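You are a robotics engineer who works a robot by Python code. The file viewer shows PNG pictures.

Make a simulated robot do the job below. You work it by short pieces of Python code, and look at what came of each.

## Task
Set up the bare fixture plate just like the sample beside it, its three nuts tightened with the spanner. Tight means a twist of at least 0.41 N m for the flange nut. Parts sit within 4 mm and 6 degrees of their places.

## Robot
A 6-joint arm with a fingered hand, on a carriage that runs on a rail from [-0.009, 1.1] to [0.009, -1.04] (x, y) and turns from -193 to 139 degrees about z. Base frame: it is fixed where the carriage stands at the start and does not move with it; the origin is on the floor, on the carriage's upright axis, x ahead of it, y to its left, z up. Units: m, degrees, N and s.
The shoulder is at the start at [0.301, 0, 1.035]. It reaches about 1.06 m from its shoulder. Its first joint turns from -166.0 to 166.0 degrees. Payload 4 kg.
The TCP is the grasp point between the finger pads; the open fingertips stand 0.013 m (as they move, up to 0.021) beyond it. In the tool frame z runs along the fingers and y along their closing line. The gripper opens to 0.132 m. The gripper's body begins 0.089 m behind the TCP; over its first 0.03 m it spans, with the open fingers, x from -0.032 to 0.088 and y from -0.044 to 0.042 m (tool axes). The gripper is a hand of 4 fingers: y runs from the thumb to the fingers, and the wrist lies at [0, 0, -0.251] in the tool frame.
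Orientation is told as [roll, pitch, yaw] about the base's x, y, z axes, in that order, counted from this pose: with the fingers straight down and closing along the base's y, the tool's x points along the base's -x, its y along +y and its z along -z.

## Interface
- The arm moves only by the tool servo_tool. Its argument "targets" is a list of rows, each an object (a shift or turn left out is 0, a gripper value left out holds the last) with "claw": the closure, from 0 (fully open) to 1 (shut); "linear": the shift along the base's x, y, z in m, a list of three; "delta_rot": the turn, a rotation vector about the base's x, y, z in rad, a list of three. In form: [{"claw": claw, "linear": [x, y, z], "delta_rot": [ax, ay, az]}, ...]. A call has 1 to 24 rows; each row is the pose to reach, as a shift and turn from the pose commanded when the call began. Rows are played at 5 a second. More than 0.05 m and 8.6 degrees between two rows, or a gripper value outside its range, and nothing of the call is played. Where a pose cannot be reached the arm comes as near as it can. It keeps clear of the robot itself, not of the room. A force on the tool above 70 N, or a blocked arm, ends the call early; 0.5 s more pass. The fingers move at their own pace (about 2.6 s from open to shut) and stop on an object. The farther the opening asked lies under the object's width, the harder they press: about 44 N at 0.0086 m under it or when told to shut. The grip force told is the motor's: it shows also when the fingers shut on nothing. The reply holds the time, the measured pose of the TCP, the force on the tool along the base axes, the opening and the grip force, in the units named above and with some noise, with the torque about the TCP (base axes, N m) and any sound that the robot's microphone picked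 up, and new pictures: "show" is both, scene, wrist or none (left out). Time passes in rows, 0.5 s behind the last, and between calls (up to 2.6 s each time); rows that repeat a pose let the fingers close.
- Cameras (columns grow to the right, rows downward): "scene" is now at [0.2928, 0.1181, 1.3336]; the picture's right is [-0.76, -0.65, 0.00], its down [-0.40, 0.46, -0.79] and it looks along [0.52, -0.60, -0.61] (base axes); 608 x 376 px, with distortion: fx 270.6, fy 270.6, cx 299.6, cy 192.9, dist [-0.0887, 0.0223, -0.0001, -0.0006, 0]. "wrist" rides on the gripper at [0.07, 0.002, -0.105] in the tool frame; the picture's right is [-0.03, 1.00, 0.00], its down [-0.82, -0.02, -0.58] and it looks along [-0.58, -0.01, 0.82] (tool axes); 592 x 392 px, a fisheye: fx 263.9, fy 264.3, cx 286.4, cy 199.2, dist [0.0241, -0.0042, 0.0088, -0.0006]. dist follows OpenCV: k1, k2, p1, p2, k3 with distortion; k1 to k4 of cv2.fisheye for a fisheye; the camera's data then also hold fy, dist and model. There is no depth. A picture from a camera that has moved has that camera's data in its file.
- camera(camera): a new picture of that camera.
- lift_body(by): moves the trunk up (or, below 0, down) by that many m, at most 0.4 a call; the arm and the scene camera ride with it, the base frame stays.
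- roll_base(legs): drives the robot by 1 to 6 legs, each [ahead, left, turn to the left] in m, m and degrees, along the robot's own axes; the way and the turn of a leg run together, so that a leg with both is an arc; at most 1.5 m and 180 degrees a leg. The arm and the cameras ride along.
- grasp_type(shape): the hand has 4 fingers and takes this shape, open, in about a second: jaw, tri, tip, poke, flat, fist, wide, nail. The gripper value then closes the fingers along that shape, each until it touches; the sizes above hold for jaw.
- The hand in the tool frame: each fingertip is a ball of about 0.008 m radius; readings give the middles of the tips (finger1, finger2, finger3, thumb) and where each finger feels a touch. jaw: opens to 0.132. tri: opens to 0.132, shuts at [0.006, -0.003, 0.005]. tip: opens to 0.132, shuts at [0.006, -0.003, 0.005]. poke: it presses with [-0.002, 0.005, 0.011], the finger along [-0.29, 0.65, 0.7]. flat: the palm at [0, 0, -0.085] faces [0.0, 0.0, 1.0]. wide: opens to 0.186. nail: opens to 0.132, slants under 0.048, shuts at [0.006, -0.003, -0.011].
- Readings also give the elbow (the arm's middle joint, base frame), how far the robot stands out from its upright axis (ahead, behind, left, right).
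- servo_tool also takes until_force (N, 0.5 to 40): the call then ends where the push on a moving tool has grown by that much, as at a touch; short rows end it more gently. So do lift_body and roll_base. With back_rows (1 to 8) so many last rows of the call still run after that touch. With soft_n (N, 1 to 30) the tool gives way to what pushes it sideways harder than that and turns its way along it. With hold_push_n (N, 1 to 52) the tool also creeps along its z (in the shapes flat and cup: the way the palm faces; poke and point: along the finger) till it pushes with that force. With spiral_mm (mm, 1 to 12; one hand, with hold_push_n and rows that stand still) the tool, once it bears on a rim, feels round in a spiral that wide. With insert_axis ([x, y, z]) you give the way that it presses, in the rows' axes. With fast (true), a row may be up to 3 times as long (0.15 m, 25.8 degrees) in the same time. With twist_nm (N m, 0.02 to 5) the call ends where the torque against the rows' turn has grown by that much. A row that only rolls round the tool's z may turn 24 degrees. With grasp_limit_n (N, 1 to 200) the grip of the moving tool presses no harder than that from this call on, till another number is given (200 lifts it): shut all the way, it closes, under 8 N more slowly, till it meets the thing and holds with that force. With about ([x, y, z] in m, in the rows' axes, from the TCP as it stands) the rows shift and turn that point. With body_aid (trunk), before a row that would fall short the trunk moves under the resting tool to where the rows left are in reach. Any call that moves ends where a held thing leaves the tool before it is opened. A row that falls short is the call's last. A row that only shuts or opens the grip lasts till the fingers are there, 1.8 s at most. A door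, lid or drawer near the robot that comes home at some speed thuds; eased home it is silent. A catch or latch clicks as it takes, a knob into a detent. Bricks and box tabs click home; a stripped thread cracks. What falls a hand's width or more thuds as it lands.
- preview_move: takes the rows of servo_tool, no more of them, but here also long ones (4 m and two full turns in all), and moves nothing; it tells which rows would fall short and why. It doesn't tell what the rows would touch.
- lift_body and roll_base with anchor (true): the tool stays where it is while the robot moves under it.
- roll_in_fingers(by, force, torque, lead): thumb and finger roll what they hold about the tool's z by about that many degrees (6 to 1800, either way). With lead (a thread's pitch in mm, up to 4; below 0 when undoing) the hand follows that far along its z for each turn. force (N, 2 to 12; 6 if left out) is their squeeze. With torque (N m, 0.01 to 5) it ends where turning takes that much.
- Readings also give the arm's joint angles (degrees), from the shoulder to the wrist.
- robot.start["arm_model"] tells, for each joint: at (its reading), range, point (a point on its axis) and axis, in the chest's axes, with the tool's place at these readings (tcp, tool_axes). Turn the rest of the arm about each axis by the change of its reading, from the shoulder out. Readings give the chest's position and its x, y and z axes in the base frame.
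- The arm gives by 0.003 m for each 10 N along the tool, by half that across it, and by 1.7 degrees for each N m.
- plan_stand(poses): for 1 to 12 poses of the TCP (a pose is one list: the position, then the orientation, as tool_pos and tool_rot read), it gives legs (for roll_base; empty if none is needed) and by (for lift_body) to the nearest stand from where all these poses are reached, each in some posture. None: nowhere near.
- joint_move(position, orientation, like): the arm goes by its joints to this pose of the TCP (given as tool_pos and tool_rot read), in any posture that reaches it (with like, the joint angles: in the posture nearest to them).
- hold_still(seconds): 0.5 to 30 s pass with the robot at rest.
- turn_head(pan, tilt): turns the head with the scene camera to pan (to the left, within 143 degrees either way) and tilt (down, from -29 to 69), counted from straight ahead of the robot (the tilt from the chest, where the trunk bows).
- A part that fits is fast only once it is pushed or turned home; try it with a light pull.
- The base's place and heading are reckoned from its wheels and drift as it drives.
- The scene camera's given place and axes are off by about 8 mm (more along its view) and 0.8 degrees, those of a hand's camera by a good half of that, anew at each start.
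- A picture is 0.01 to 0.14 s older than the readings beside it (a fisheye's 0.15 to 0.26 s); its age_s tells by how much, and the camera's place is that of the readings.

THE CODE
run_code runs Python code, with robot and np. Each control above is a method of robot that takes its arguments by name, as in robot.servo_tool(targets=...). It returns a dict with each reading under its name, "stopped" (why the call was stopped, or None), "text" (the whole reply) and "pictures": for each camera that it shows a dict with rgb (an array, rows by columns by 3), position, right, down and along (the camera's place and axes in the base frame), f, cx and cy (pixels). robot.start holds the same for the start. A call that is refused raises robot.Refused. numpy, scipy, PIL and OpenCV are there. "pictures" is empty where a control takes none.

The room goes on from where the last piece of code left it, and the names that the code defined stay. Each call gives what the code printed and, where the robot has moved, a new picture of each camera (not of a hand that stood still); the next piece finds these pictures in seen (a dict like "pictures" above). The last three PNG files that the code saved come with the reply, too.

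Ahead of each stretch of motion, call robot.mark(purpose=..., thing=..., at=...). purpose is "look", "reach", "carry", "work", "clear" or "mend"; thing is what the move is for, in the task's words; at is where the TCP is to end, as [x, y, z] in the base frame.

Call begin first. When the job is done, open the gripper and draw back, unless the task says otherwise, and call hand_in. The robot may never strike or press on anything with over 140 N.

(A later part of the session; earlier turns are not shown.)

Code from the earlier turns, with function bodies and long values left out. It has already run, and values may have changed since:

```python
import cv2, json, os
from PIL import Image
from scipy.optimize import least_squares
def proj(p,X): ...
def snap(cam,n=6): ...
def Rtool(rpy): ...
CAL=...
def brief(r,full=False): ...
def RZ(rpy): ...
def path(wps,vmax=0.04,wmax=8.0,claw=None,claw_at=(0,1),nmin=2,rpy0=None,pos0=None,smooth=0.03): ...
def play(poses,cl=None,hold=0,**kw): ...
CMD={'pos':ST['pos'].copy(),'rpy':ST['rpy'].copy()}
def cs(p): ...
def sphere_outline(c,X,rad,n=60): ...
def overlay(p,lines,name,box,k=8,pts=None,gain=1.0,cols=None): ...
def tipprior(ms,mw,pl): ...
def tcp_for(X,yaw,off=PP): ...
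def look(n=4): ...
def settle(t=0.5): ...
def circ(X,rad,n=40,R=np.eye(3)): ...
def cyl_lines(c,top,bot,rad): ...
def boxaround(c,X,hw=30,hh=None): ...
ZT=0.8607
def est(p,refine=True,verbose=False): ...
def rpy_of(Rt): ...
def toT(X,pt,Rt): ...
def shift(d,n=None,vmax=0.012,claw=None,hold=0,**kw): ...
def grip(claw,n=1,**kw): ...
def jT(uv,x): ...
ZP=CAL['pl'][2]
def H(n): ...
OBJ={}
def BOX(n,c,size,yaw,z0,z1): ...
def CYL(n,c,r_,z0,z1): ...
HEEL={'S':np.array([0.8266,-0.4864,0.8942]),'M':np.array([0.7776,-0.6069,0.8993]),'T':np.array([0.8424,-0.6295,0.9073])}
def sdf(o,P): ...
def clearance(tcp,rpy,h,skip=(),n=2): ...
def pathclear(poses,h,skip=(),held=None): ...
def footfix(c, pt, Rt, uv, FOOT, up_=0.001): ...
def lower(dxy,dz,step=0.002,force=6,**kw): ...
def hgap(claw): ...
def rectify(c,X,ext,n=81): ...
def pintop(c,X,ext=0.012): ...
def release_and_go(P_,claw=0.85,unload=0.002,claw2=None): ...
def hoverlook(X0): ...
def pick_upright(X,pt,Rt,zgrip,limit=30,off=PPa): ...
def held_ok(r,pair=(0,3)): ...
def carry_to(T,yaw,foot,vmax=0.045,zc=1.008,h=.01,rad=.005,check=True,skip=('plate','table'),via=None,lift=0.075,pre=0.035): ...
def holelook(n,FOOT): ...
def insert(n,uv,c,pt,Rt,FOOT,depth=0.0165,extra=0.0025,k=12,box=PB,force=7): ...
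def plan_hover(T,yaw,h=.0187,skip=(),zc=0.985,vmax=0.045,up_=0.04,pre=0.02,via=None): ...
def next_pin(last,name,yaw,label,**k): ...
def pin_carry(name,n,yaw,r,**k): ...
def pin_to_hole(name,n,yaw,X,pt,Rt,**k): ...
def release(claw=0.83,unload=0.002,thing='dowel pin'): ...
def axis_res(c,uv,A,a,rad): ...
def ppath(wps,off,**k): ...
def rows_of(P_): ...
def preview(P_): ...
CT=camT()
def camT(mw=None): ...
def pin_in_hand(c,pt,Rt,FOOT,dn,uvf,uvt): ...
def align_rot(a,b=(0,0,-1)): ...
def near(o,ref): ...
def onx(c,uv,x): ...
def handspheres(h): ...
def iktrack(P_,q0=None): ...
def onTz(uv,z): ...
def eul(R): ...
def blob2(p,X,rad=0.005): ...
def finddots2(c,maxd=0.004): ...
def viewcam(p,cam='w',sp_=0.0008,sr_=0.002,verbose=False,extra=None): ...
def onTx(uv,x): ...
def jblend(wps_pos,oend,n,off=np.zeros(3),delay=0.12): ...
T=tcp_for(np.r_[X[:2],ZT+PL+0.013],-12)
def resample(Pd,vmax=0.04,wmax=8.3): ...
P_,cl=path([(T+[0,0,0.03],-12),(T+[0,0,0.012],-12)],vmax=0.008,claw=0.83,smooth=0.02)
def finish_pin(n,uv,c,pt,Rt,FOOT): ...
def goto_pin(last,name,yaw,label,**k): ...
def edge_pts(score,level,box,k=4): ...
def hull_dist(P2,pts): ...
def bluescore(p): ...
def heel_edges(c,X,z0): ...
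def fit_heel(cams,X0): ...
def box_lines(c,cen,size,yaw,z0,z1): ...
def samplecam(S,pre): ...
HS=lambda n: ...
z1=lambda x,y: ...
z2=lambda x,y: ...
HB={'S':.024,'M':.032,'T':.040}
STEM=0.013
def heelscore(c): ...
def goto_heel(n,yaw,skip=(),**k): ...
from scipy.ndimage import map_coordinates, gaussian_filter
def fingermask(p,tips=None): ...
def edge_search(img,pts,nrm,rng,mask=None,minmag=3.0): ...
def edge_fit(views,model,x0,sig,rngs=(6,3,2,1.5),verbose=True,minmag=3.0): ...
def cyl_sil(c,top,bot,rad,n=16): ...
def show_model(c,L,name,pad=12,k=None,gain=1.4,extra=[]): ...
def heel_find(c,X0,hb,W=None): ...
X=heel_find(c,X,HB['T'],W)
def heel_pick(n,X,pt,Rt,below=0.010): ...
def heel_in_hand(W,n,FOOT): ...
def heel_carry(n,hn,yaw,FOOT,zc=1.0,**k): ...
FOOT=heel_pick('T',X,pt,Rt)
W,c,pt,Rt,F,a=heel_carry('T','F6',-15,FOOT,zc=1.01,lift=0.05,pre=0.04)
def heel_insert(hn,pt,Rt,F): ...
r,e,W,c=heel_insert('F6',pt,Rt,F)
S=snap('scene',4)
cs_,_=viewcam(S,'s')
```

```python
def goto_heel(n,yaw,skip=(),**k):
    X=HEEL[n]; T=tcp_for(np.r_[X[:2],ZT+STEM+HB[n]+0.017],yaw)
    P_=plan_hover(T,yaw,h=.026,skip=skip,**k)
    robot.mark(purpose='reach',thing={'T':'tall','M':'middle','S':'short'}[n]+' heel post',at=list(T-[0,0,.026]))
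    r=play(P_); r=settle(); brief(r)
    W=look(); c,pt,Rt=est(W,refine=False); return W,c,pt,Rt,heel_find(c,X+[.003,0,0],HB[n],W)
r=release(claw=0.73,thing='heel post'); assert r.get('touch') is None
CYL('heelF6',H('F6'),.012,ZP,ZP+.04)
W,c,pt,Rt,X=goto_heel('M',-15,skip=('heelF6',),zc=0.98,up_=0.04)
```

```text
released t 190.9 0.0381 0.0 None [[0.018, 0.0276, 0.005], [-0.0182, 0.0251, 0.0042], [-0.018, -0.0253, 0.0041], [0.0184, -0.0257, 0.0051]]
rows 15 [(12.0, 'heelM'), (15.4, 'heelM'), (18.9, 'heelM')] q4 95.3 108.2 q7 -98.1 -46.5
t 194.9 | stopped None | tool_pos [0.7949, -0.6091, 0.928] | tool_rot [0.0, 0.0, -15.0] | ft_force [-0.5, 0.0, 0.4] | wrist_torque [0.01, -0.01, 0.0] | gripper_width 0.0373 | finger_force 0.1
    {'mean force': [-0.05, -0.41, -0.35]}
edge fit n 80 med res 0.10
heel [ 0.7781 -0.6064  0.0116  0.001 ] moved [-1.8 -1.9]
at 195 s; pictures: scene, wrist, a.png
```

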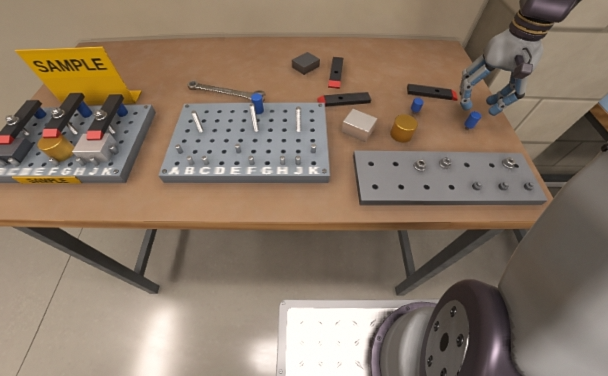

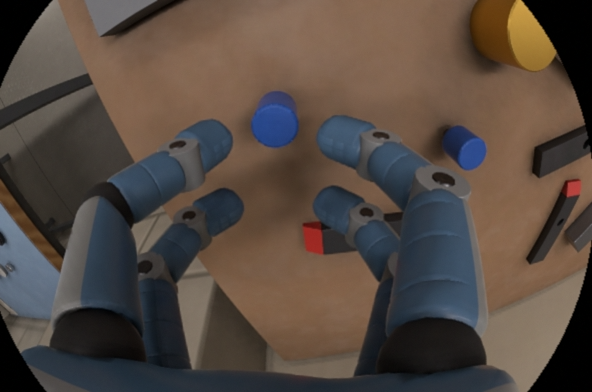

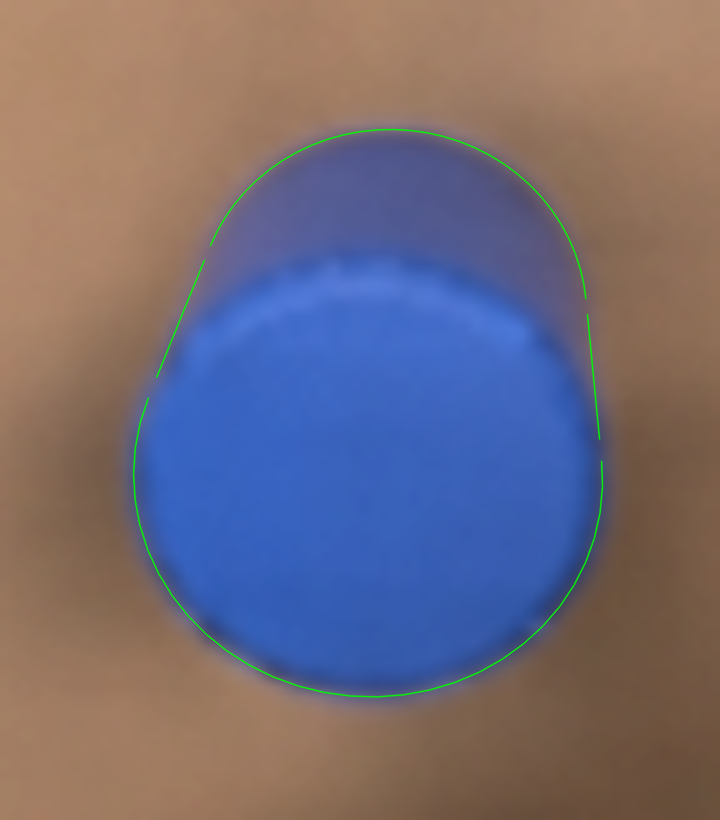

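```python
WM=W; cM=c
FOOT=heel_pick('M',X,pt,Rt,below=0.009)
W,c,pt,Rt,F,a=heel_carry('M','J6',-12,FOOT,zc=0.985,lift=0.05,pre=0.03)
```

```text
t 197.5 | stopped None | tool_pos [0.794, -0.6125, 0.9024] | tool_rot [0.0, 0.0, -15.0] | ft_force [0.4, -0.4, 0.0] | wrist_torque [0.01, 0.01, 0.0] | gripper_width 0.0202 | finger_force 0.1
    {'mean force': [0.08, 0.0, 0.21], "joints allow a turn about the tool's z of": [270.0, -70.0]}
[[0.0182, 0.0112, 0.0056], None, None, [0.018, -0.0133, 0.0035]] 0.0134 25.1
rows 13 [(37.5, 'heelF6'), (39.4, 'heelF6'), (41.6, 'heelF6')]
t 201.9 | stopped None | tool_pos [0.8149, -0.2131, 0.9306] | tool_rot [0.2, 0.3, -11.8] | ft_force [0.5, -0.1, -1.5] | wrist_torque [0.0, -0.02, -0.02] | gripper_width 0.0129 | finger_force 25.2
    {'mean force': [-0.12, 0.02, -1.33], 'touch': [[0.0182, 0.011, 0.0044], None, None, [0.0174, -0.0134, 0.0043]]}
viewcam n 14 e [-1.03 -0.05 -0.21 -0.35  0.16  0.6 ] rms 0.04
edge fit n 48 med res 0.06
in hand [16.21 -1.45 17.03 -0.08 11.59] tilt [1.6 2.6] foot [0.0174 0.0006 0.041 ]
foot-hole [0.89 1.01 3.51] axis [-0.0206  0.0523 -0.9984]
at 202 s; pictures: scene, wrist, a.png
```

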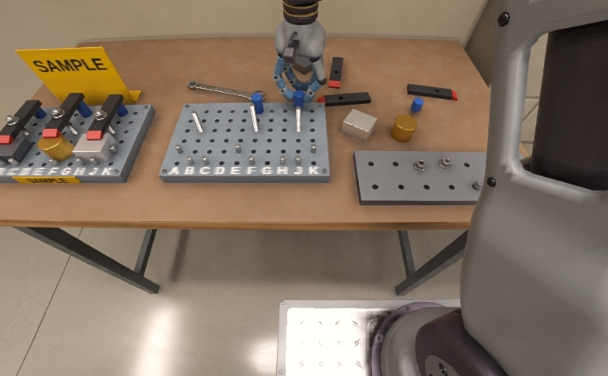

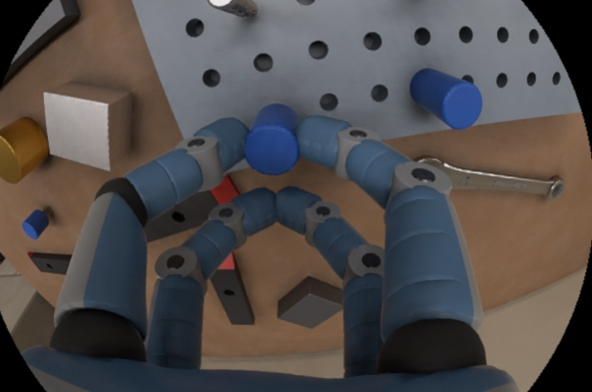

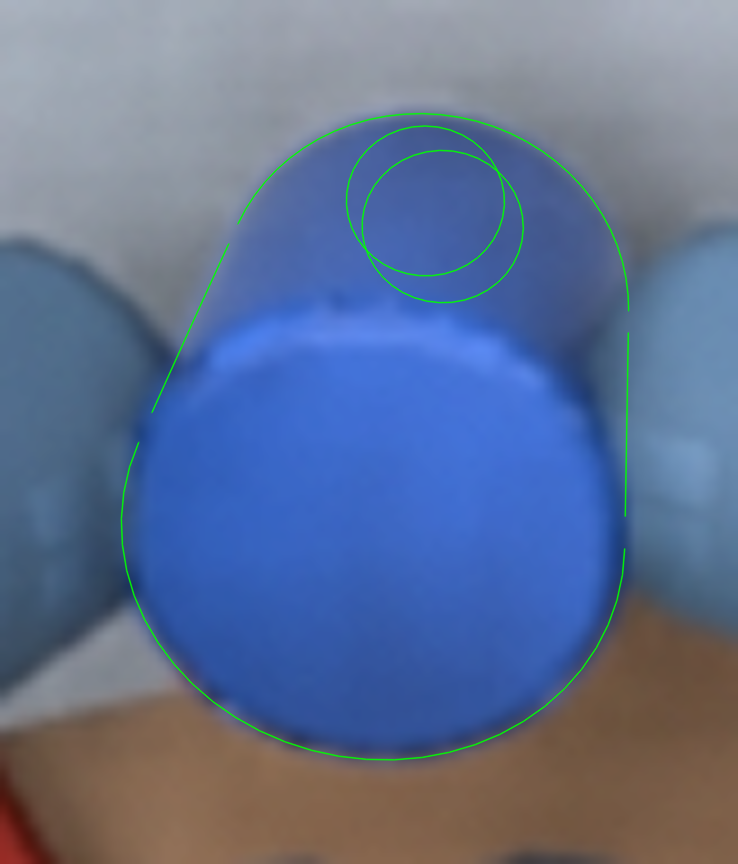

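```python
def heel_insert(hn,pt,Rt,F,a,n):
    oN=near((align_rot(Rt@a)*RZ(CMD['rpy'])).as_euler('xyz',degrees=True),CMD['rpy'])
    f0=CMD['pos']+Rtool(CMD['rpy'])@F; dlt=H(hn)-(pt+Rt@F)
    zs=[.0025,.002,.0015,0,-.0015,-.004,-.007,-.010,-.012,-.0135,-.015,-.015,-.015]
    r=play(np.array([np.r_[f0+dlt+[0,0,z]-Rtool(oN)@F,oN] for z in zs]),None,0,until_force=7); brief(r)
    W=look(3); c,pt,Rt=est(W); e=pt+Rt@F-H(hn); print('foot-hole mm',np.round(e*1000,2))
    S=snap('scene',4); cs_,_=viewcam(S,'s'); hb=HB[n]
    A=show_model(c,cyl_sil(c,H(hn)+[0,0,hb-.0008],H(hn)+[0,0,.0012],.0117),None,k=8); B=show_model(cs_,cyl_sil(cs_,H(hn)+[0,0,hb-.0008],H(hn)+[0,0,.0012],.0117),None,pad=20,k=10)
    hh=min(len(A),len(B)); Image.fromarray(np.hstack([A[:hh],B[:hh]])).save('b.png')
    return r,e
r,e=heel_insert('J6',pt,Rt,F,a,'M'); assert e[2]<-0.0115
r=release(claw=0.73,thing='heel post'); assert r.get('touch') is None
CYL('heelJ6',H('J6'),.012,ZP,ZP+.032)
W,c,pt,Rt,X=goto_heel('S',-15,skip=('heelJ6',),zc=0.965,up_=0.035)
```

```text
t 204.6 | stopped None | tool_pos [0.813, -0.2113, 0.9159] | tool_rot [-2.7, -1.7, -11.8] | ft_force [0.3, 0.4, 3.7] | wrist_torque [0.01, 0.08, 0.02] | gripper_width 0.0131 | finger_force 24.5
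    {'mean force': [-0.07, -0.36, 3.95], 'touch': [[0.0184, 0.0113, 0.0033], None, None, [0.0179, -0.0134, 0.004]], "joints allow a turn about the tool's z of": [220.0, -120.0]}
foot-hole mm [ -0.03  -0.34 -12.61]
released t 206.5 0.0367 0.1 None [[0.0178, 0.0253, 0.0045], [-0.0175, 0.0259, 0.0046], [-0.0173, -0.0261, 0.0049], [0.0188, -0.0263, 0.0055]]
rows 10 [(12.7, 'heelS'), (16.1, 'heelS'), (19.7, 'heelS')] q4 101.5 103.8 q7 -84.7 -55.0
t 209.3 | stopped None | tool_pos [0.8445, -0.4937, 0.9206] | tool_rot [-0.3, 0.1, -14.4] | ft_force [-0.6, 0.1, -0.2] | wrist_torque [-0.02, 0.03, 0.03] | gripper_width 0.036 | finger_force 0.1
    {'mean force': [0.13, 0.22, -0.14]}
edge fit n 80 med res 0.08
heel [ 0.8276 -0.4882  0.0116  0.0004] moved [-3.   0.6]
at 209 s; pictures: scene, wrist, b.png, a.png
```

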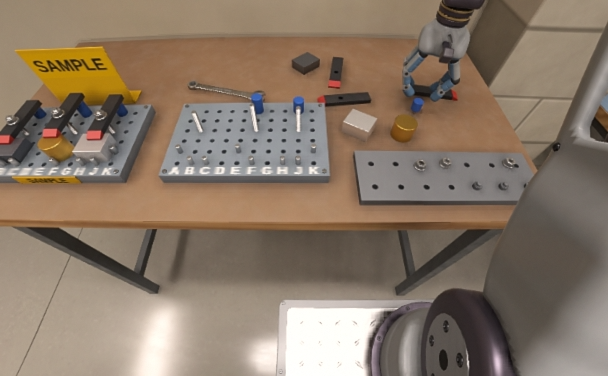

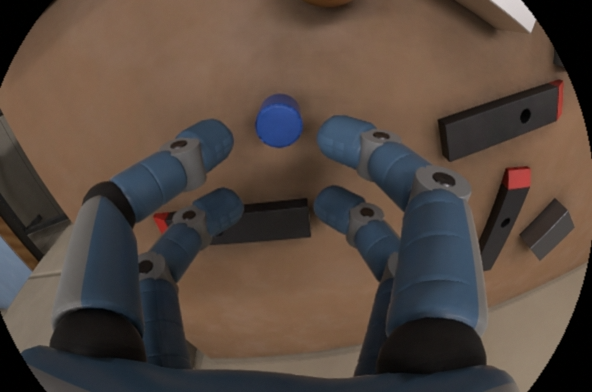

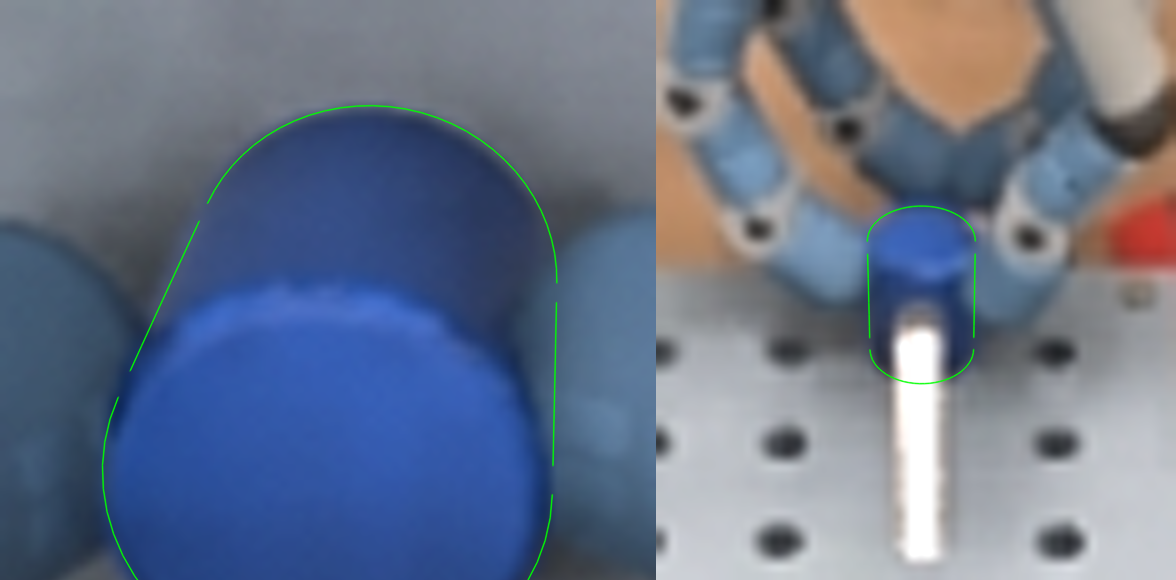

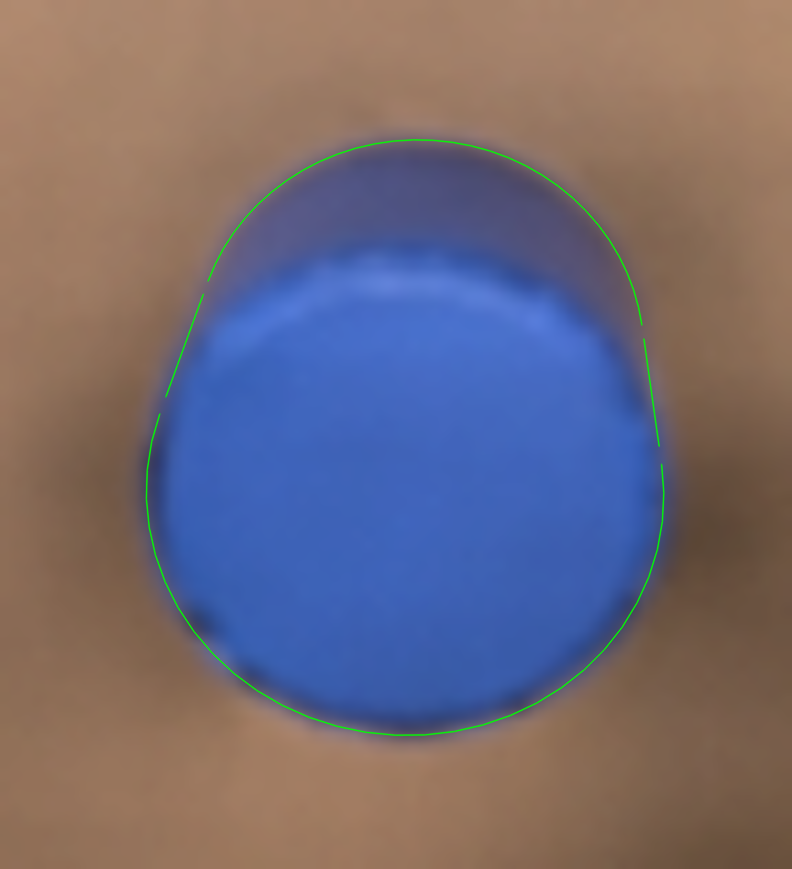

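```python
WS=W; cS=c
FOOT=heel_pick('S',X,pt,Rt,below=0.008)
W,c,pt,Rt,F,a=heel_carry('S','B6',-15,FOOT,zc=0.998,lift=0.055,pre=0.035)
```

```text
t 211.9 | stopped None | tool_pos [0.8438, -0.4932, 0.8968] | tool_rot [-0.2, 0.0, -14.9] | ft_force [0.4, 0.1, -0.7] | wrist_torque [0.02, 0.0, -0.04] | gripper_width 0.0151 | finger_force 0.1
    {'mean force': [-0.23, -0.26, 0.14], "joints allow a turn about the tool's z of": [250.0, -80.0]}
[[0.0186, 0.0129, 0.005], None, None, [0.0184, -0.0113, 0.0049]] 0.0116 25.0
rows 16 [(28.4, 'strapC'), (31.1, 'strapC'), (34.1, 'strapC')]
t 216.5 | stopped None | tool_pos [0.8128, -0.0056, 0.9234] | tool_rot [-0.2, 0.0, -15.0] | ft_force [-0.2, 1.1, -0.5] | wrist_torque [-0.01, 0.02, 0.02] | gripper_width 0.0118 | finger_force 24.8
    {'mean force': [-0.23, 0.16, -0.6], 'touch': [[0.018, 0.0133, 0.0037], None, None, [0.0184, -0.0108, 0.0051]]}
viewcam n 18 e [-1.51 -1.38 -0.12  0.95 -0.95 -0.21] rms 0.058
edge fit n 45 med res 0.10
in hand [18.79  1.04 18.26  0.92 11.76] tilt [-1.4 -0.3] foot [0.0179 0.0008 0.034 ]
foot-hole [ 0.47 -1.09  3.86] axis [ 0.0186 -0.0154 -0.9997]
at 217 s; pictures: scene, wrist, a.png
```

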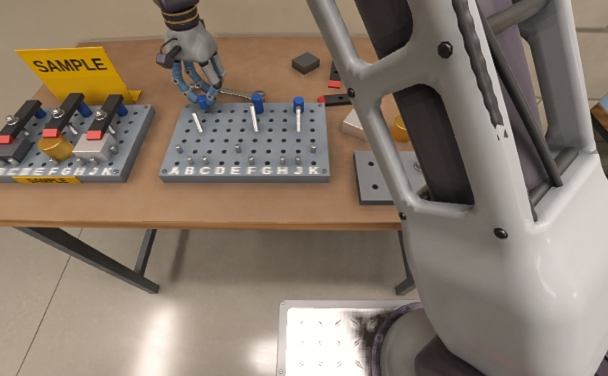

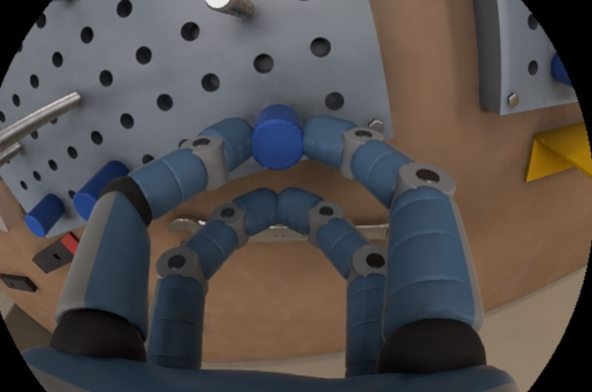

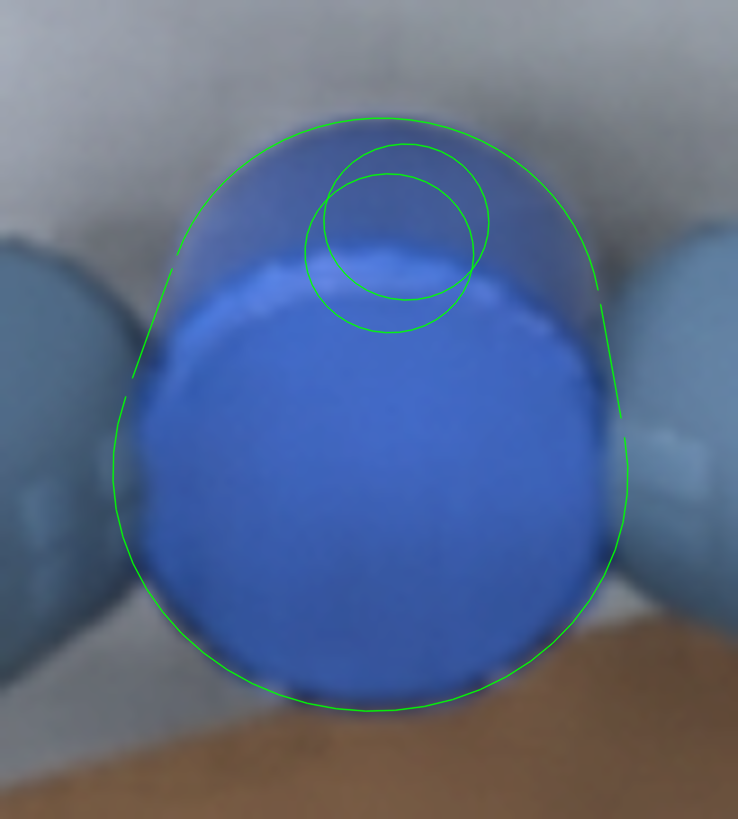

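```python
r,e=heel_insert('B6',pt,Rt,F,a*[.5,1,1],'S'); assert e[2]<-0.0115
r=release(claw=0.73,thing='heel post'); assert r.get('touch') is None
CYL('heelB6',H('B6'),.012,ZP,ZP+.024)
def box_edges(c,cen,size,yaw,z0,z1,n=14,inset=0.003,vertical=True,bottom=True):
    a=np.radians(yaw); R=np.array([[np.cos(a),-np.sin(a)],[np.sin(a),np.cos(a)]]); K=np.array([[-1,-1],[1,-1],[1,1],[-1,1]])*np.array(size)/2@R.T+np.array(cen[:2])
    L=[]
    for i in range(4):
        A,B=K[i],K[(i+1)%4]; u=(B-A)/np.linalg.norm(B-A); nrm=np.array([u[1],-u[0]]); vis=(c['position'][:2]-A)@nrm>0
        z=z0 if (vis and bottom) else z1
        L.append(np.linspace(np.r_[A+u*inset,z],np.r_[B-u*inset,z],n))
    return L
def box_find(W,c,x0,size,z0,z1,name='a.png',free=0.0004):
    x=np.array(x0,float)
    for it,rg in enumerate([(10,6,3),(3,2,1.5)]):
        xr=x.copy()
        def model(x,c):
            # visible faces chosen at the start pose, so the edge list stays fixed
            a=np.radians(x[2]); R=np.array([[np.cos(a),-np.sin(a)],[np.sin(a),np.cos(a)]]); sg=np.array([[-1,-1],[1,-1],[1,1],[-1,1]]); K=sg*np.array(x[3:5])/2@R.T+x[:2]; L=[]
            for i in range(4):
                A,B=K[i],K[(i+1)%4]; u=(B-A)/np.linalg.norm(B-A); vis=(c['position'][:2]-A)@np.array([u[1],-u[0]])>0.012
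                L.append(np.linspace(np.r_[A+u*.003,z1],np.r_[B-u*.003,z1],16))
            return L
        x=edge_fit([(c,fingermask(W))],model,np.r_[x[:3],size],[.005,.005,5,free,free],rngs=rg)
    print('box',x); im=overlay(c,box_lines(c,x[:2],x[3:5],x[2],z0,z1),name,boxaround(c,[np.r_[x[:2],z1]],95,80),5,gain=1.4); return x
DK=np.array([1.009,-0.2275,44.]); T=tcp_for(np.r_[DK[:2],ZT+.024+.03],44,[0,0,.005])
P_=plan_hover(T,44,h=.045,skip=('heelB6',),zc=0.965,up_=0.035,vmax=0.035)
robot.mark(purpose='reach',thing='dark block',at=list(T-[0,0,.036]))
r=play(P_,[None]*3+[0.42]*(len(P_)-3)); r=settle(); brief(r)
W=look(); c,pt,Rt=est(W,refine=False); x=box_find(W,c,DK,(.05,.06),ZT,ZT+.0235)
```

```text
t 219.6 | stopped stopped in row 13: the force on the tool changed by as much as was asked; the commanded pose now lies on the row's line, as far along as the tool got | tool_pos [0.8129, -0.0034, 0.9076] | tool_rot [0.7, 1.0, -14.9] | ft_force [0.6, -0.6, 1.6] | wrist_torque [0.02, 0.0, 0.0] | gripper_width 0.0122 | finger_force 24.5
    {'mean force': [-1.06, -1.1, 5.76], 'touch': [[0.0194, 0.0132, 0.0033], None, None, [0.0174, -0.0096, 0.0042]], "joints allow a turn about the tool's z of": [210.0, -130.0], 'stopped in row 13': "the force on the tool changed by as much as was asked; the commanded pose now lies on the row's line, as far along as the tool got"}
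foot-hole mm [ -0.2    0.65 -11.47]
Traceback (most recent call last):
  File "code83", line 2, in <module>
    r,e=heel_insert('B6',pt,Rt,F,a*[.5,1,1],'S'); assert e[2]<-0.0115
                                                         ^^^^^^^^^^^^
AssertionError
at 220 s; pictures: scene, wrist, b.png
```

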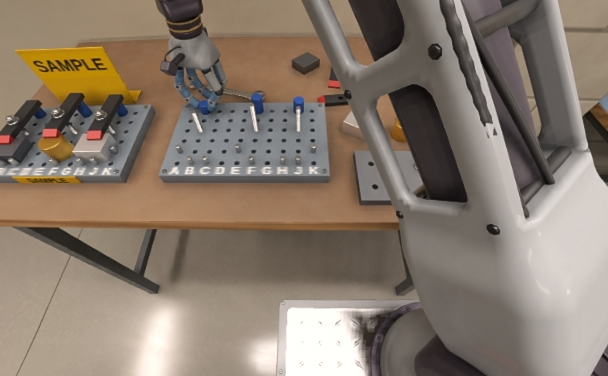

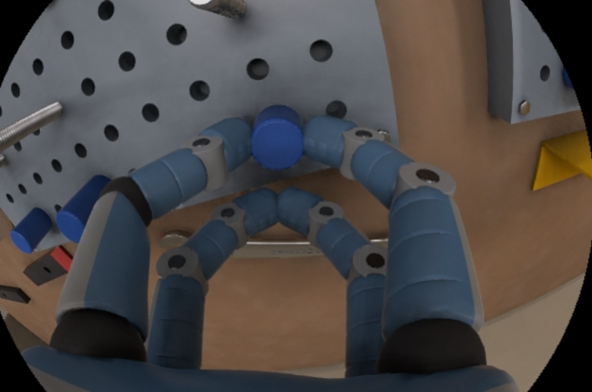

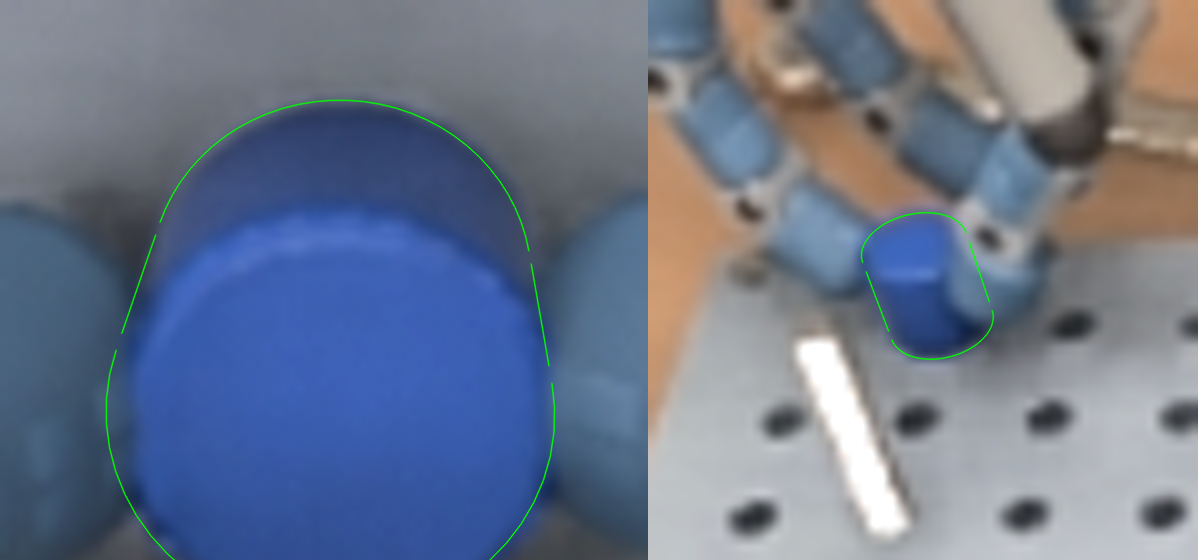

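```python
r=release(claw=0.73,unload=0.0005,thing='heel post'); assert r.get('touch') is None
CYL('heelB6',H('B6'),.012,ZP,ZP+.024)
def box_find(W,c,x0,size,z0,z1,name='a.png',free=0.0004):
    def model(x,c):
        a=np.radians(x[2]); R=np.array([[np.cos(a),-np.sin(a)],[np.sin(a),np.cos(a)]]); K=np.array([[-1,-1],[1,-1],[1,1],[-1,1]])*np.array(x[3:5])/2@R.T+x[:2]; L=[]
        for i in range(4):
            A,B=K[i],K[(i+1)%4]; u=(B-A)/np.linalg.norm(B-A); L.append(np.linspace(np.r_[A+u*.003,z1],np.r_[B-u*.003,z1],16))
        return L
    x=edge_fit([(c,fingermask(W))],model,np.r_[np.array(x0)[:3],size],[.005,.005,5,free,free],rngs=(9,6,3,2,1.5))
    print('box',x); overlay(c,box_lines(c,x[:2],x[3:5],x[2],z0,z1),name,boxaround(c,[np.r_[x[:2],z1]],95,80),5,gain=1.4); return x
DK=np.array([1.009,-0.2275,44.]); T=tcp_for(np.r_[DK[:2],ZT+.024+.03],44,[0,0,.005])
P_=plan_hover(T,44,h=.045,skip=('heelB6',),zc=0.965,up_=0.035,vmax=0.035)
robot.mark(purpose='reach',thing='dark block',at=list(T-[0,0,.036]))
r=play(P_,[None]*3+[0.42]*(len(P_)-3)); r=settle(); brief(r)
W=look(); c,pt,Rt=est(W,refine=False); x=box_find(W,c,DK,(.05,.06),ZT,ZT+.0235)
```

```text
released t 221.5 0.0369 0.1 None [[0.0179, 0.0273, 0.0066], [-0.0182, 0.0259, 0.005], [-0.0181, -0.0264, 0.0051], [0.0194, -0.026, 0.0053]]
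rows 13 [(25.8, 'dark'), (29.0, 'dark'), (32.0, 'dark')] q4 57.9 81.3 q7 -120.3 -38.1
t 225.1 | stopped None | tool_pos [1.0076, -0.2283, 0.9187] | tool_rot [-0.3, 0.1, 43.9] | ft_force [0.4, -0.4, -0.6] | wrist_torque [-0.02, -0.01, -0.03] | gripper_width 0.0754 | finger_force 0.1
    {'mean force': [-0.31, -0.08, -0.14]}
edge fit n 64 med res 0.18
box [ 1.0122 -0.2253 43.037   0.0498  0.0594]
at 225 s; pictures: scene, wrist, a.png
```

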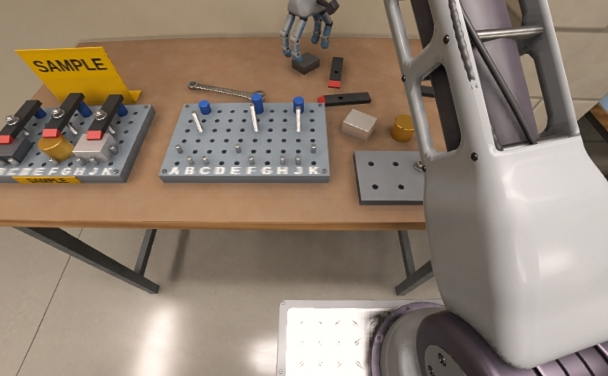

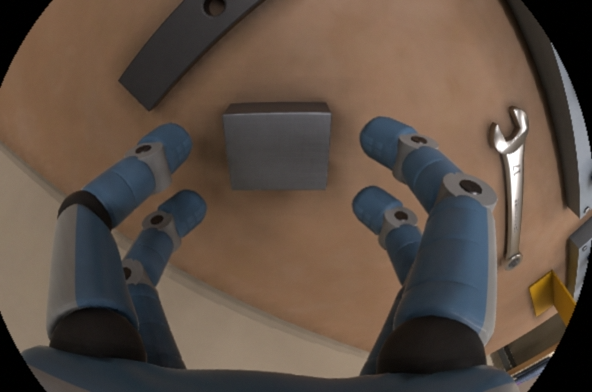

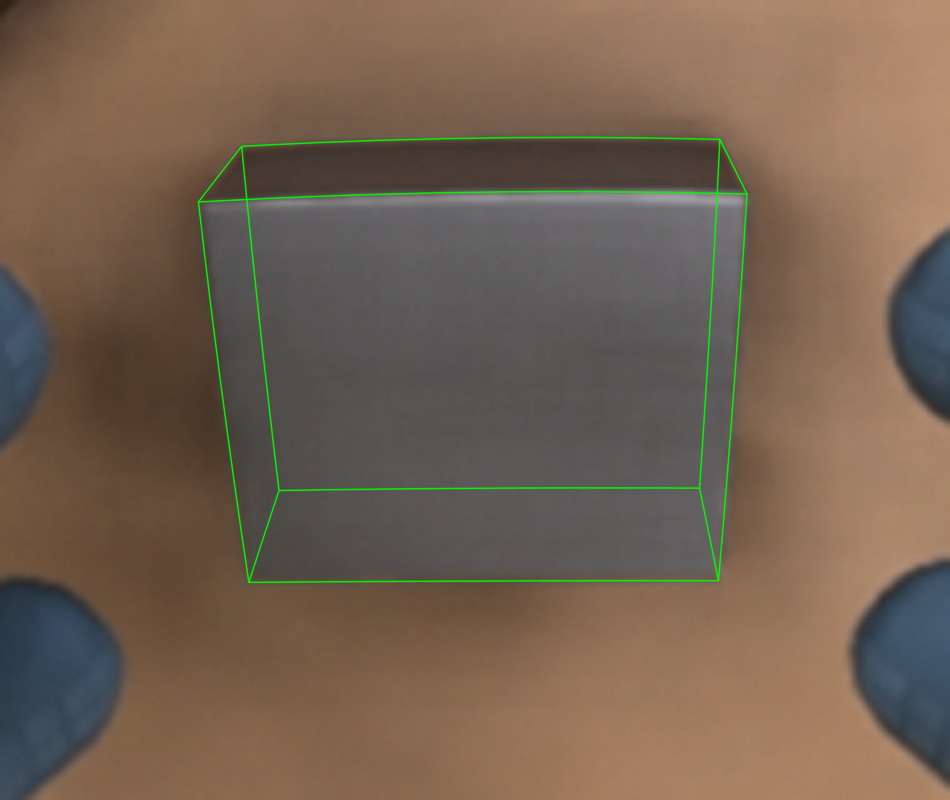

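```python
PC=np.array([0,0,0.005])
def grab(xy,z,yaw,pt,Rt,off=PC,limit=44,n_wait=2,vmax=0.012):
    o=CMD['rpy']+[0,0,yaw-near(rpy_of(Rt),[0,0,yaw])[2]]
    f0=CMD['pos']+Rtool(CMD['rpy'])@off; dlt=np.r_[xy[:2],z]-(pt+Rt@off)
    P_,cl=ppath([(f0+[dlt[0],dlt[1],dlt[2]*.3],o),(f0+dlt,o)],off,vmax=vmax,smooth=0.005)
    P_=np.vstack([P_,P_[-1],P_[-1],P_[-1]]); cl=[None]*(len(P_)-1)+[1.0]
    r=play(P_,cl,grasp_limit_n=limit)
    for i in range(n_wait+1):
        if held_ok(r,(0,1,2,3)) and r['finger_force']>0.8*limit: break
        r=settle()
    brief(r,1); return r
r=grab(x,ZT+.0155,x[2],pt,Rt)
def inhand_box(W,size,ztop,x0=(0,0,0),name='a.png',h=.024):
    c=dict(CT); c['rgb']=W['rgb']; x=box_find(W,c,x0,size,ztop+h,ztop,name,free=0.0003); return x
W=look(); xb=inhand_box(W,(.05,.06),0.005-(.0235-.0155))
```

```text
t 228.9 | stopped None | tool_pos [1.011, -0.2277, 0.8797] | tool_rot [-0.2, 0.1, 42.9] | ft_force [0.3, -0.7, -2.8] | wrist_torque [-0.01, 0.01, 0.0] | gripper_width 0.0525 | finger_force 43.9
    {'mean force': [-0.01, -0.05, -0.09], 'touch': [[0.0187, 0.0323, 0.0051], [-0.0179, 0.0303, 0.0046], [-0.0181, -0.0296, 0.0042], [0.0173, -0.0276, 0.0039]], "joints allow a turn about the tool's z of": [290.0, -50.0]}
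    tips [[0.0176, 0.0361, 0.0055], [-0.0174, 0.0355, 0.0051], [-0.0181, -0.0331, 0.0039], [0.0181, -0.0332, 0.0036]] q [-14.0, 54.7, 0.0, 59.2, -0.1, 66.1, -118.9]
edge fit n 36 med res 0.25
box [-0.0004  0.0012  0.2968  0.0501  0.0601]
at 229 s; pictures: scene, wrist, a.png
```

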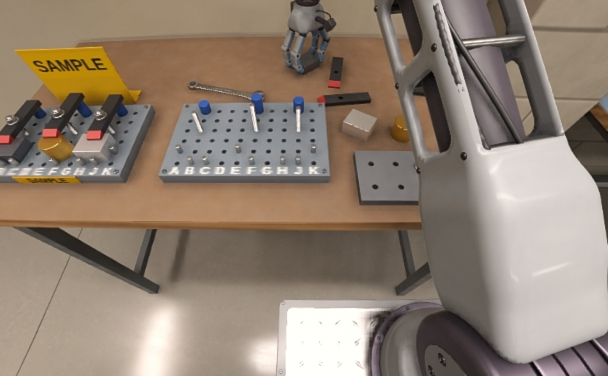

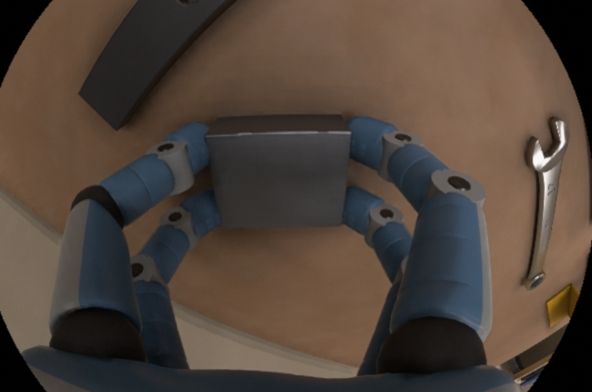

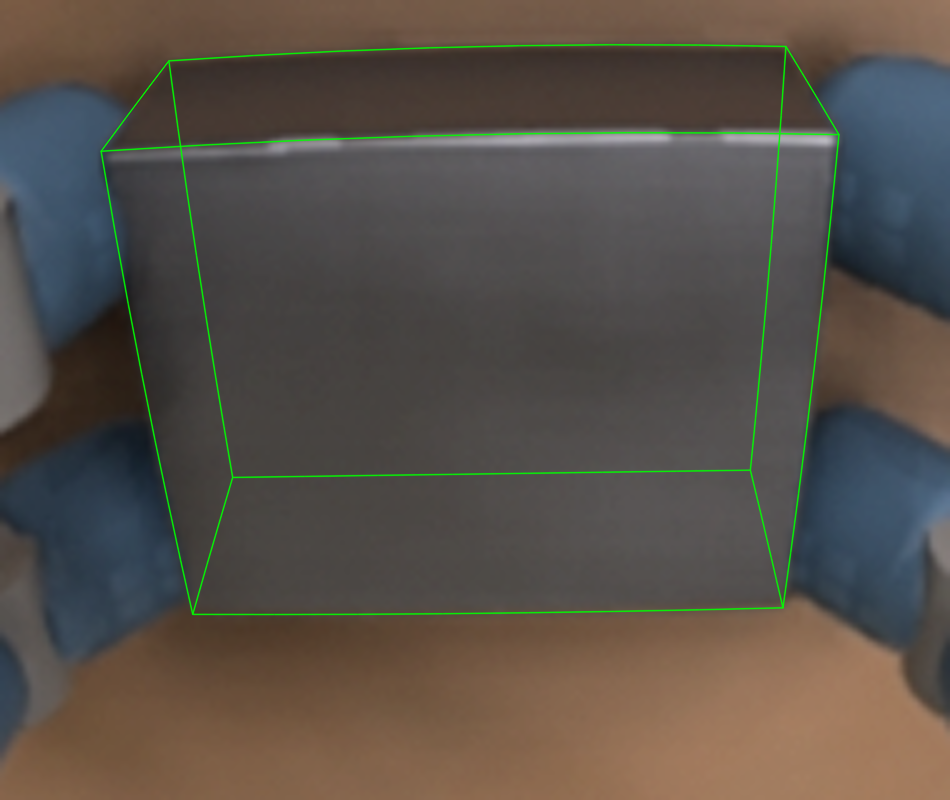

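```python
def plate_pt(n,dx,dy,dz=0):
    a=CAL['pl'][3]; return H(n)+[dx*np.cos(a)-dy*np.sin(a),dx*np.sin(a)+dy*np.cos(a),dz]
def held_box(cen,size,zb,zt):
    g=np.array([[x,y,z,.001] for x in np.linspace(-.5,.5,max(5,int(size[0]/.008)))*size[0] for y in np.linspace(-.5,.5,max(5,int(size[1]/.008)))*size[1] for z in(zb-.001,zt)]); g[:,:2]+=cen[:2]; return g
def carry_gen(T,yaw,held,h,zc,lift=0.05,pre=0.03,vmax=0.04,skip=('plate','table'),via=None,minc=3,app=0.03):
    p0=CMD['pos']; y0=CMD['rpy'][2]; d=(T-p0)*[1,1,0]; L=np.linalg.norm(d); u=d/L
    wps=[(p0+[0,0,lift],y0),(np.r_[(p0+u*min(.09,L/3))[:2],zc],y0+(yaw-y0)*.25)]+(via or [])+[(np.r_[(T-u*app)[:2],zc],y0+(yaw-y0)*.94),(T+[0,0,pre],yaw),(T,yaw)]
    P_,cl=path(wps,vmax=vmax); cl_=pathclear(P_,h,skip,held); qs=iktrack(P_[::2]); print('rows',len(P_),cl_,'q4max',qs[:,2].max(),'q7',qs[:,5].min(),qs[:,5].max()); assert cl_[0][0]>minc and np.abs(qs[:,5]).max()<170
    return P_
PYAW=np.degrees(CAL['pl'][3]); OBJ.pop('dark')
BOT=np.array([xb[0],xb[1],0.0205]); tgt=plate_pt('B1',.030,-.005)
T=tcp_for(plate_pt('B1',.0318,-.0068,.025),PYAW,BOT)
P_=carry_gen(T,PYAW,held_box(BOT,(.05,.06),.0205,-.003),.035,1.003,pre=0.045,app=0.012,vmax=0.035)
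robot.mark(purpose='carry',thing='dark block against pins A2, B1 and C1',at=list(tcp_for(tgt,PYAW,BOT)))
r=play(P_); r=settle(); brief(r,1)
W=look(); c,pt,Rt=est(W,verbose=True); xb=inhand_box(W,(.05,.06),-.003,xb); BOT=np.array([xb[0],xb[1],0.0205])
print('block-target',np.round((pt+Rt@BOT-tgt)*1000,2),'yaw',rpy_of(Rt)[2]-xb[2]-PYAW)
```

```text
rows 18 [(7.5, 'held-pinA2'), (10.7, 'held-pinB1'), (14.0, 'held-pinA2')] q4max 103.0 q7 -119.0 -44.0
t 233.5 | stopped None | tool_pos [0.6747, -0.0069, 0.9307] | tool_rot [-0.3, -0.1, 0.3] | ft_force [-0.3, -0.3, -5.5] | wrist_torque [0.0, 0.0, 0.0] | gripper_width 0.0525 | finger_force 43.8
    {'mean force': [0.08, 0.27, -5.67], 'touch': [[0.0184, 0.0316, 0.0054], [-0.0178, 0.0324, 0.0044], [-0.0181, -0.0279, 0.0038], [0.0185, -0.0283, 0.0033]]}
    tips [[0.0176, 0.0361, 0.0055], [-0.0174, 0.0355, 0.0051], [-0.0181, -0.0331, 0.0039], [0.0184, -0.0318, 0.0035]] q [-46.7, 27.1, 0.0, 103.1, -0.1, 50.0, -43.5]
viewcam n 18 e [ 0.65 -1.65 -0.22 -0.03  1.14  1.38] rms 0.092
edge fit n 35 med res 0.12
box [-0.0005  0.0014  0.1638  0.05    0.0603]
block-target [ 1.04 -1.68 24.82] yaw -0.34617398475481265
at 233 s; pictures: scene, wrist, a.png
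```

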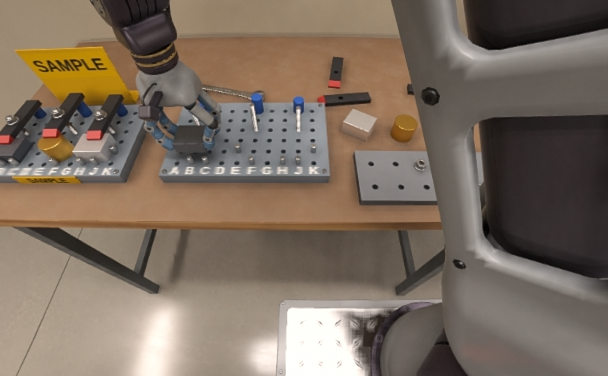

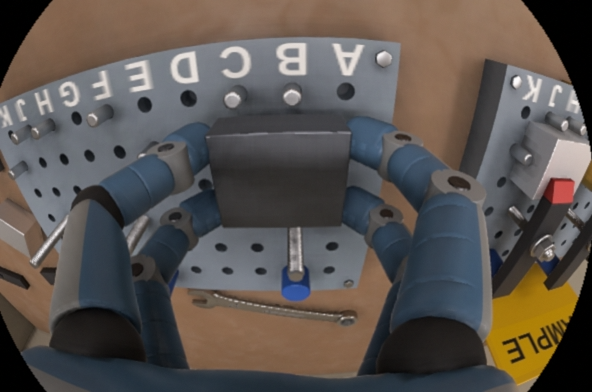

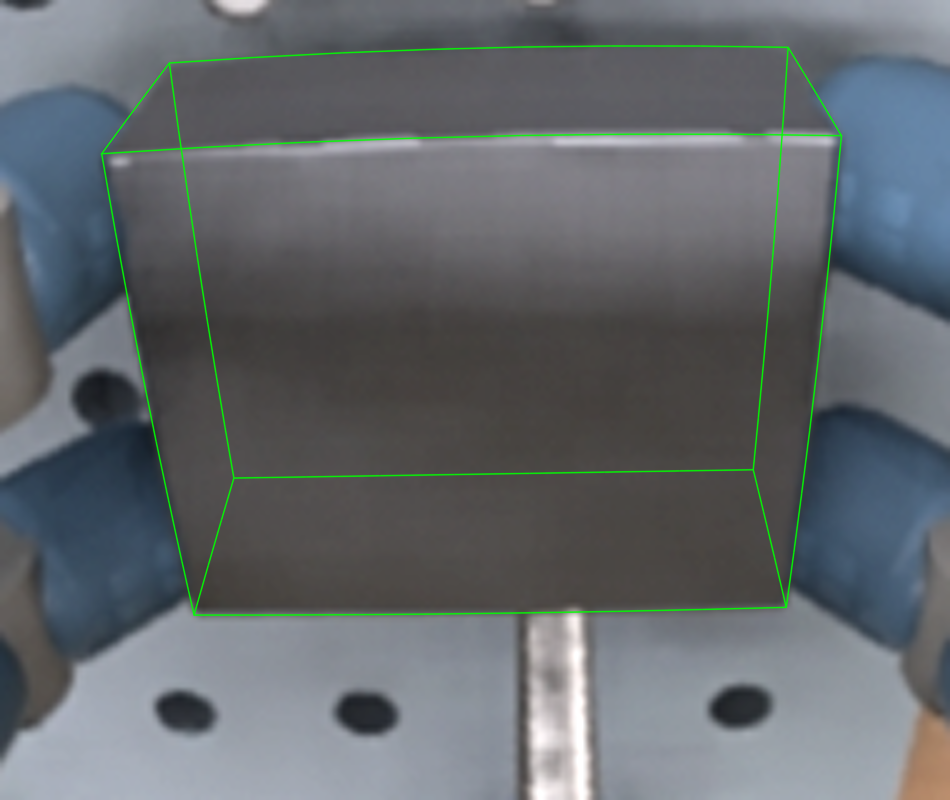

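```python
def set_block(tgt,BOT,pt,Rt,dyaw,away,weight):
    o=CMD['rpy']+[0,0,dyaw]; f0=CMD['pos']+Rtool(CMD['rpy'])@BOT; dlt=tgt-(pt+Rt@BOT); aw=np.r_[away,0]; h0=-dlt[2]
    sag=weight*0.0003+0.0012
    seq=[(.0014,h0-.002),(.0014,h0-.007),(.0014,h0*.5),(.0014,.007),(.0012,.003),(.0004,.0018),(-.0005,.0012),(-.0005,0),(-.0005,-sag*.6),(-.0005,-sag),(-.0005,-sag),(-.0005,-sag)]
    r=play(np.array([np.r_[f0+dlt+aw*s_+[0,0,z]-Rtool(o)@BOT,o] for s_,z in seq]),None,0,until_force=weight+6); brief(r); return r
r=set_block(tgt,BOT,pt,Rt,0.35,(1,-1),5.7)
W=look(); c,pt,Rt=est(W,verbose=True); xb=inhand_box(W,(.05,.06),-.003,xb); BOT=np.array([xb[0],xb[1],0.0205])
print('block-target',np.round((pt+Rt@BOT-tgt)*1000,2),'yaw',rpy_of(Rt)[2]-xb[2]-PYAW)
```

```text
t 236.4 | stopped None | tool_pos [0.6752, -0.0056, 0.9045] | tool_rot [-0.2, 0.0, 0.8] | ft_force [-0.9, -0.7, -1.4] | wrist_torque [0.09, 0.0, 0.01] | gripper_width 0.0525 | finger_force 44.2
    {'mean force': [-0.58, -0.45, -0.65], 'touch': [[0.0181, 0.0314, 0.0052], [-0.0181, 0.0324, 0.0052], [-0.0186, -0.0284, 0.0043], [0.0176, -0.0276, 0.0034]], "joints allow a turn about the tool's z of": [210.0, -130.0]}
viewcam n 20 e [-0.64 -0.48 -0.17 -0.53  1.69  0.21] rms 0.073
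edge fit n 32 med res 0.17
box [-0.0005  0.0014  0.5208  0.0502  0.0606]
block-target [ 0.33  0.55 -0.86] yaw -0.18084766084779647
at 236 s; pictures: scene, wrist, a.png
```

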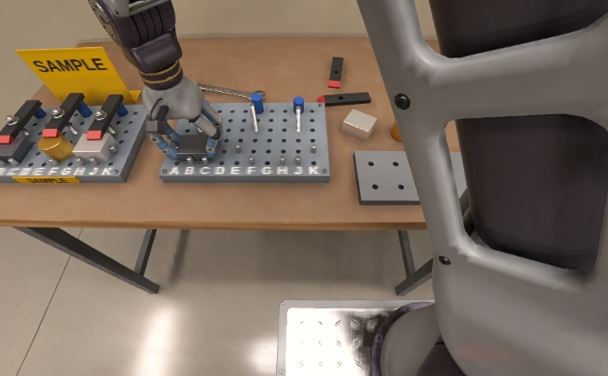

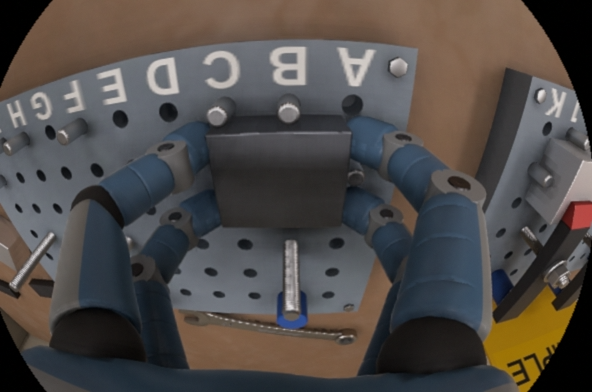

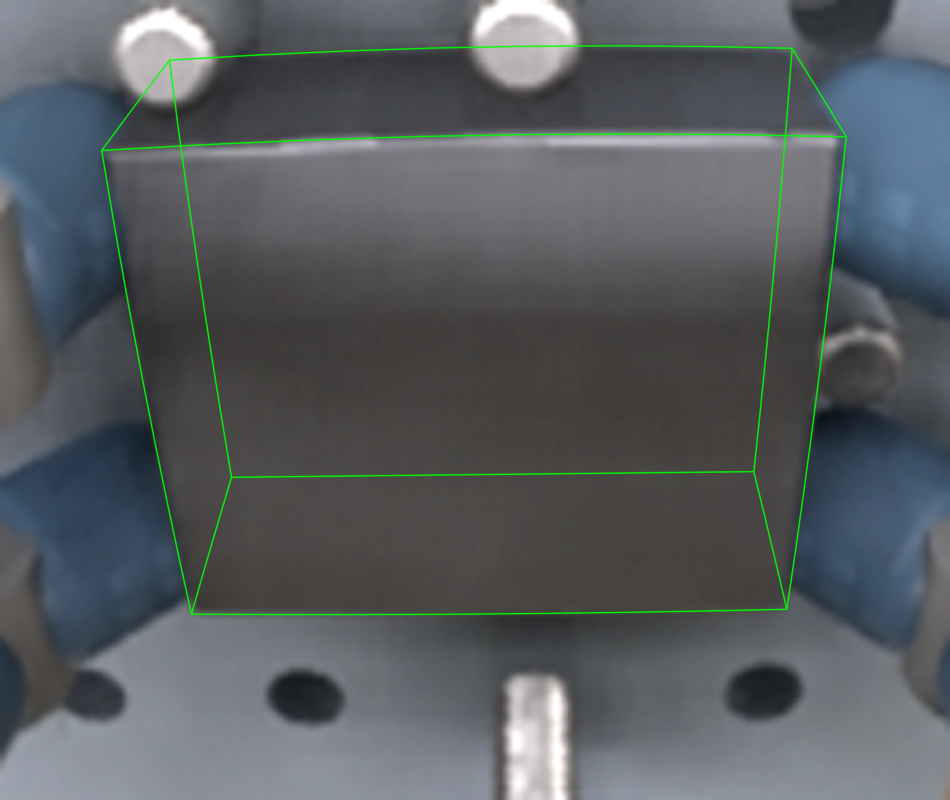

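```python
r=release(claw=0.45,unload=0.0,thing='dark block'); assert r.get('touch') is None
BOX('dark',tgt,(.05,.06),PYAW,ZP,ZP+.024)
AL=np.array([0.7645,-0.3448,-32.5]); T=tcp_for(np.r_[AL[:2],ZT+.032+.03],AL[2],PC)
print(clearance(T-[0,0,.04],AL[2],.045,('alu','table'),3))
P_=plan_hover(T,AL[2],h=.045,skip=('dark','pinA2'),zc=0.985,up_=0.045,vmax=0.04)
robot.mark(purpose='reach',thing='aluminium block',at=list(T-[0,0,.04]))
r=play(P_,[None]*4+[0.42]*(len(P_)-4)); r=settle(); brief(r)
W=look(); c,pt,Rt=est(W,verbose=True); x=box_find(W,c,AL,(.05,.06),ZT,ZT+.0315)
S=snap('scene',4); cs_,_=viewcam(S,'s'); overlay(S,box_lines(cs_,tgt,(.05,.06),PYAW,ZP,ZP+.024),'b.png',(160,120,230,180),12)
```

```text
released t 238.9 0.0731 0.0 None [[0.0183, 0.0454, 0.0053], [-0.018, 0.0434, 0.005], [-0.0175, -0.044, 0.0054], [0.0186, -0.0441, 0.0058]]
[(8.2, 'brass'), (15.3, 'plate'), (26.3, 'rack')]
rows 14 [(9.7, 'pinC1'), (9.8, 'pinC1'), (10.6, 'pinC1')] q4 102.1 116.7 q7 -50.7 -42.7
t 242.6 | stopped None | tool_pos [0.7646, -0.3446, 0.9273] | tool_rot [0.0, 0.0, -32.7] | ft_force [0.2, 0.2, -0.3] | wrist_torque [0.02, -0.04, 0.01] | gripper_width 0.0764 | finger_force 0.0
    {'mean force': [0.08, -0.18, 0.11]}
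viewcam n 4 e [-0.96  0.24  0.12 -0.36 -0.42 -0.56] rms 0.013
edge fit n 64 med res 0.12
box [  0.7636  -0.3442 -30.9843   0.049    0.0588]
at 243 s; pictures: scene, wrist, a.png, b.png
```

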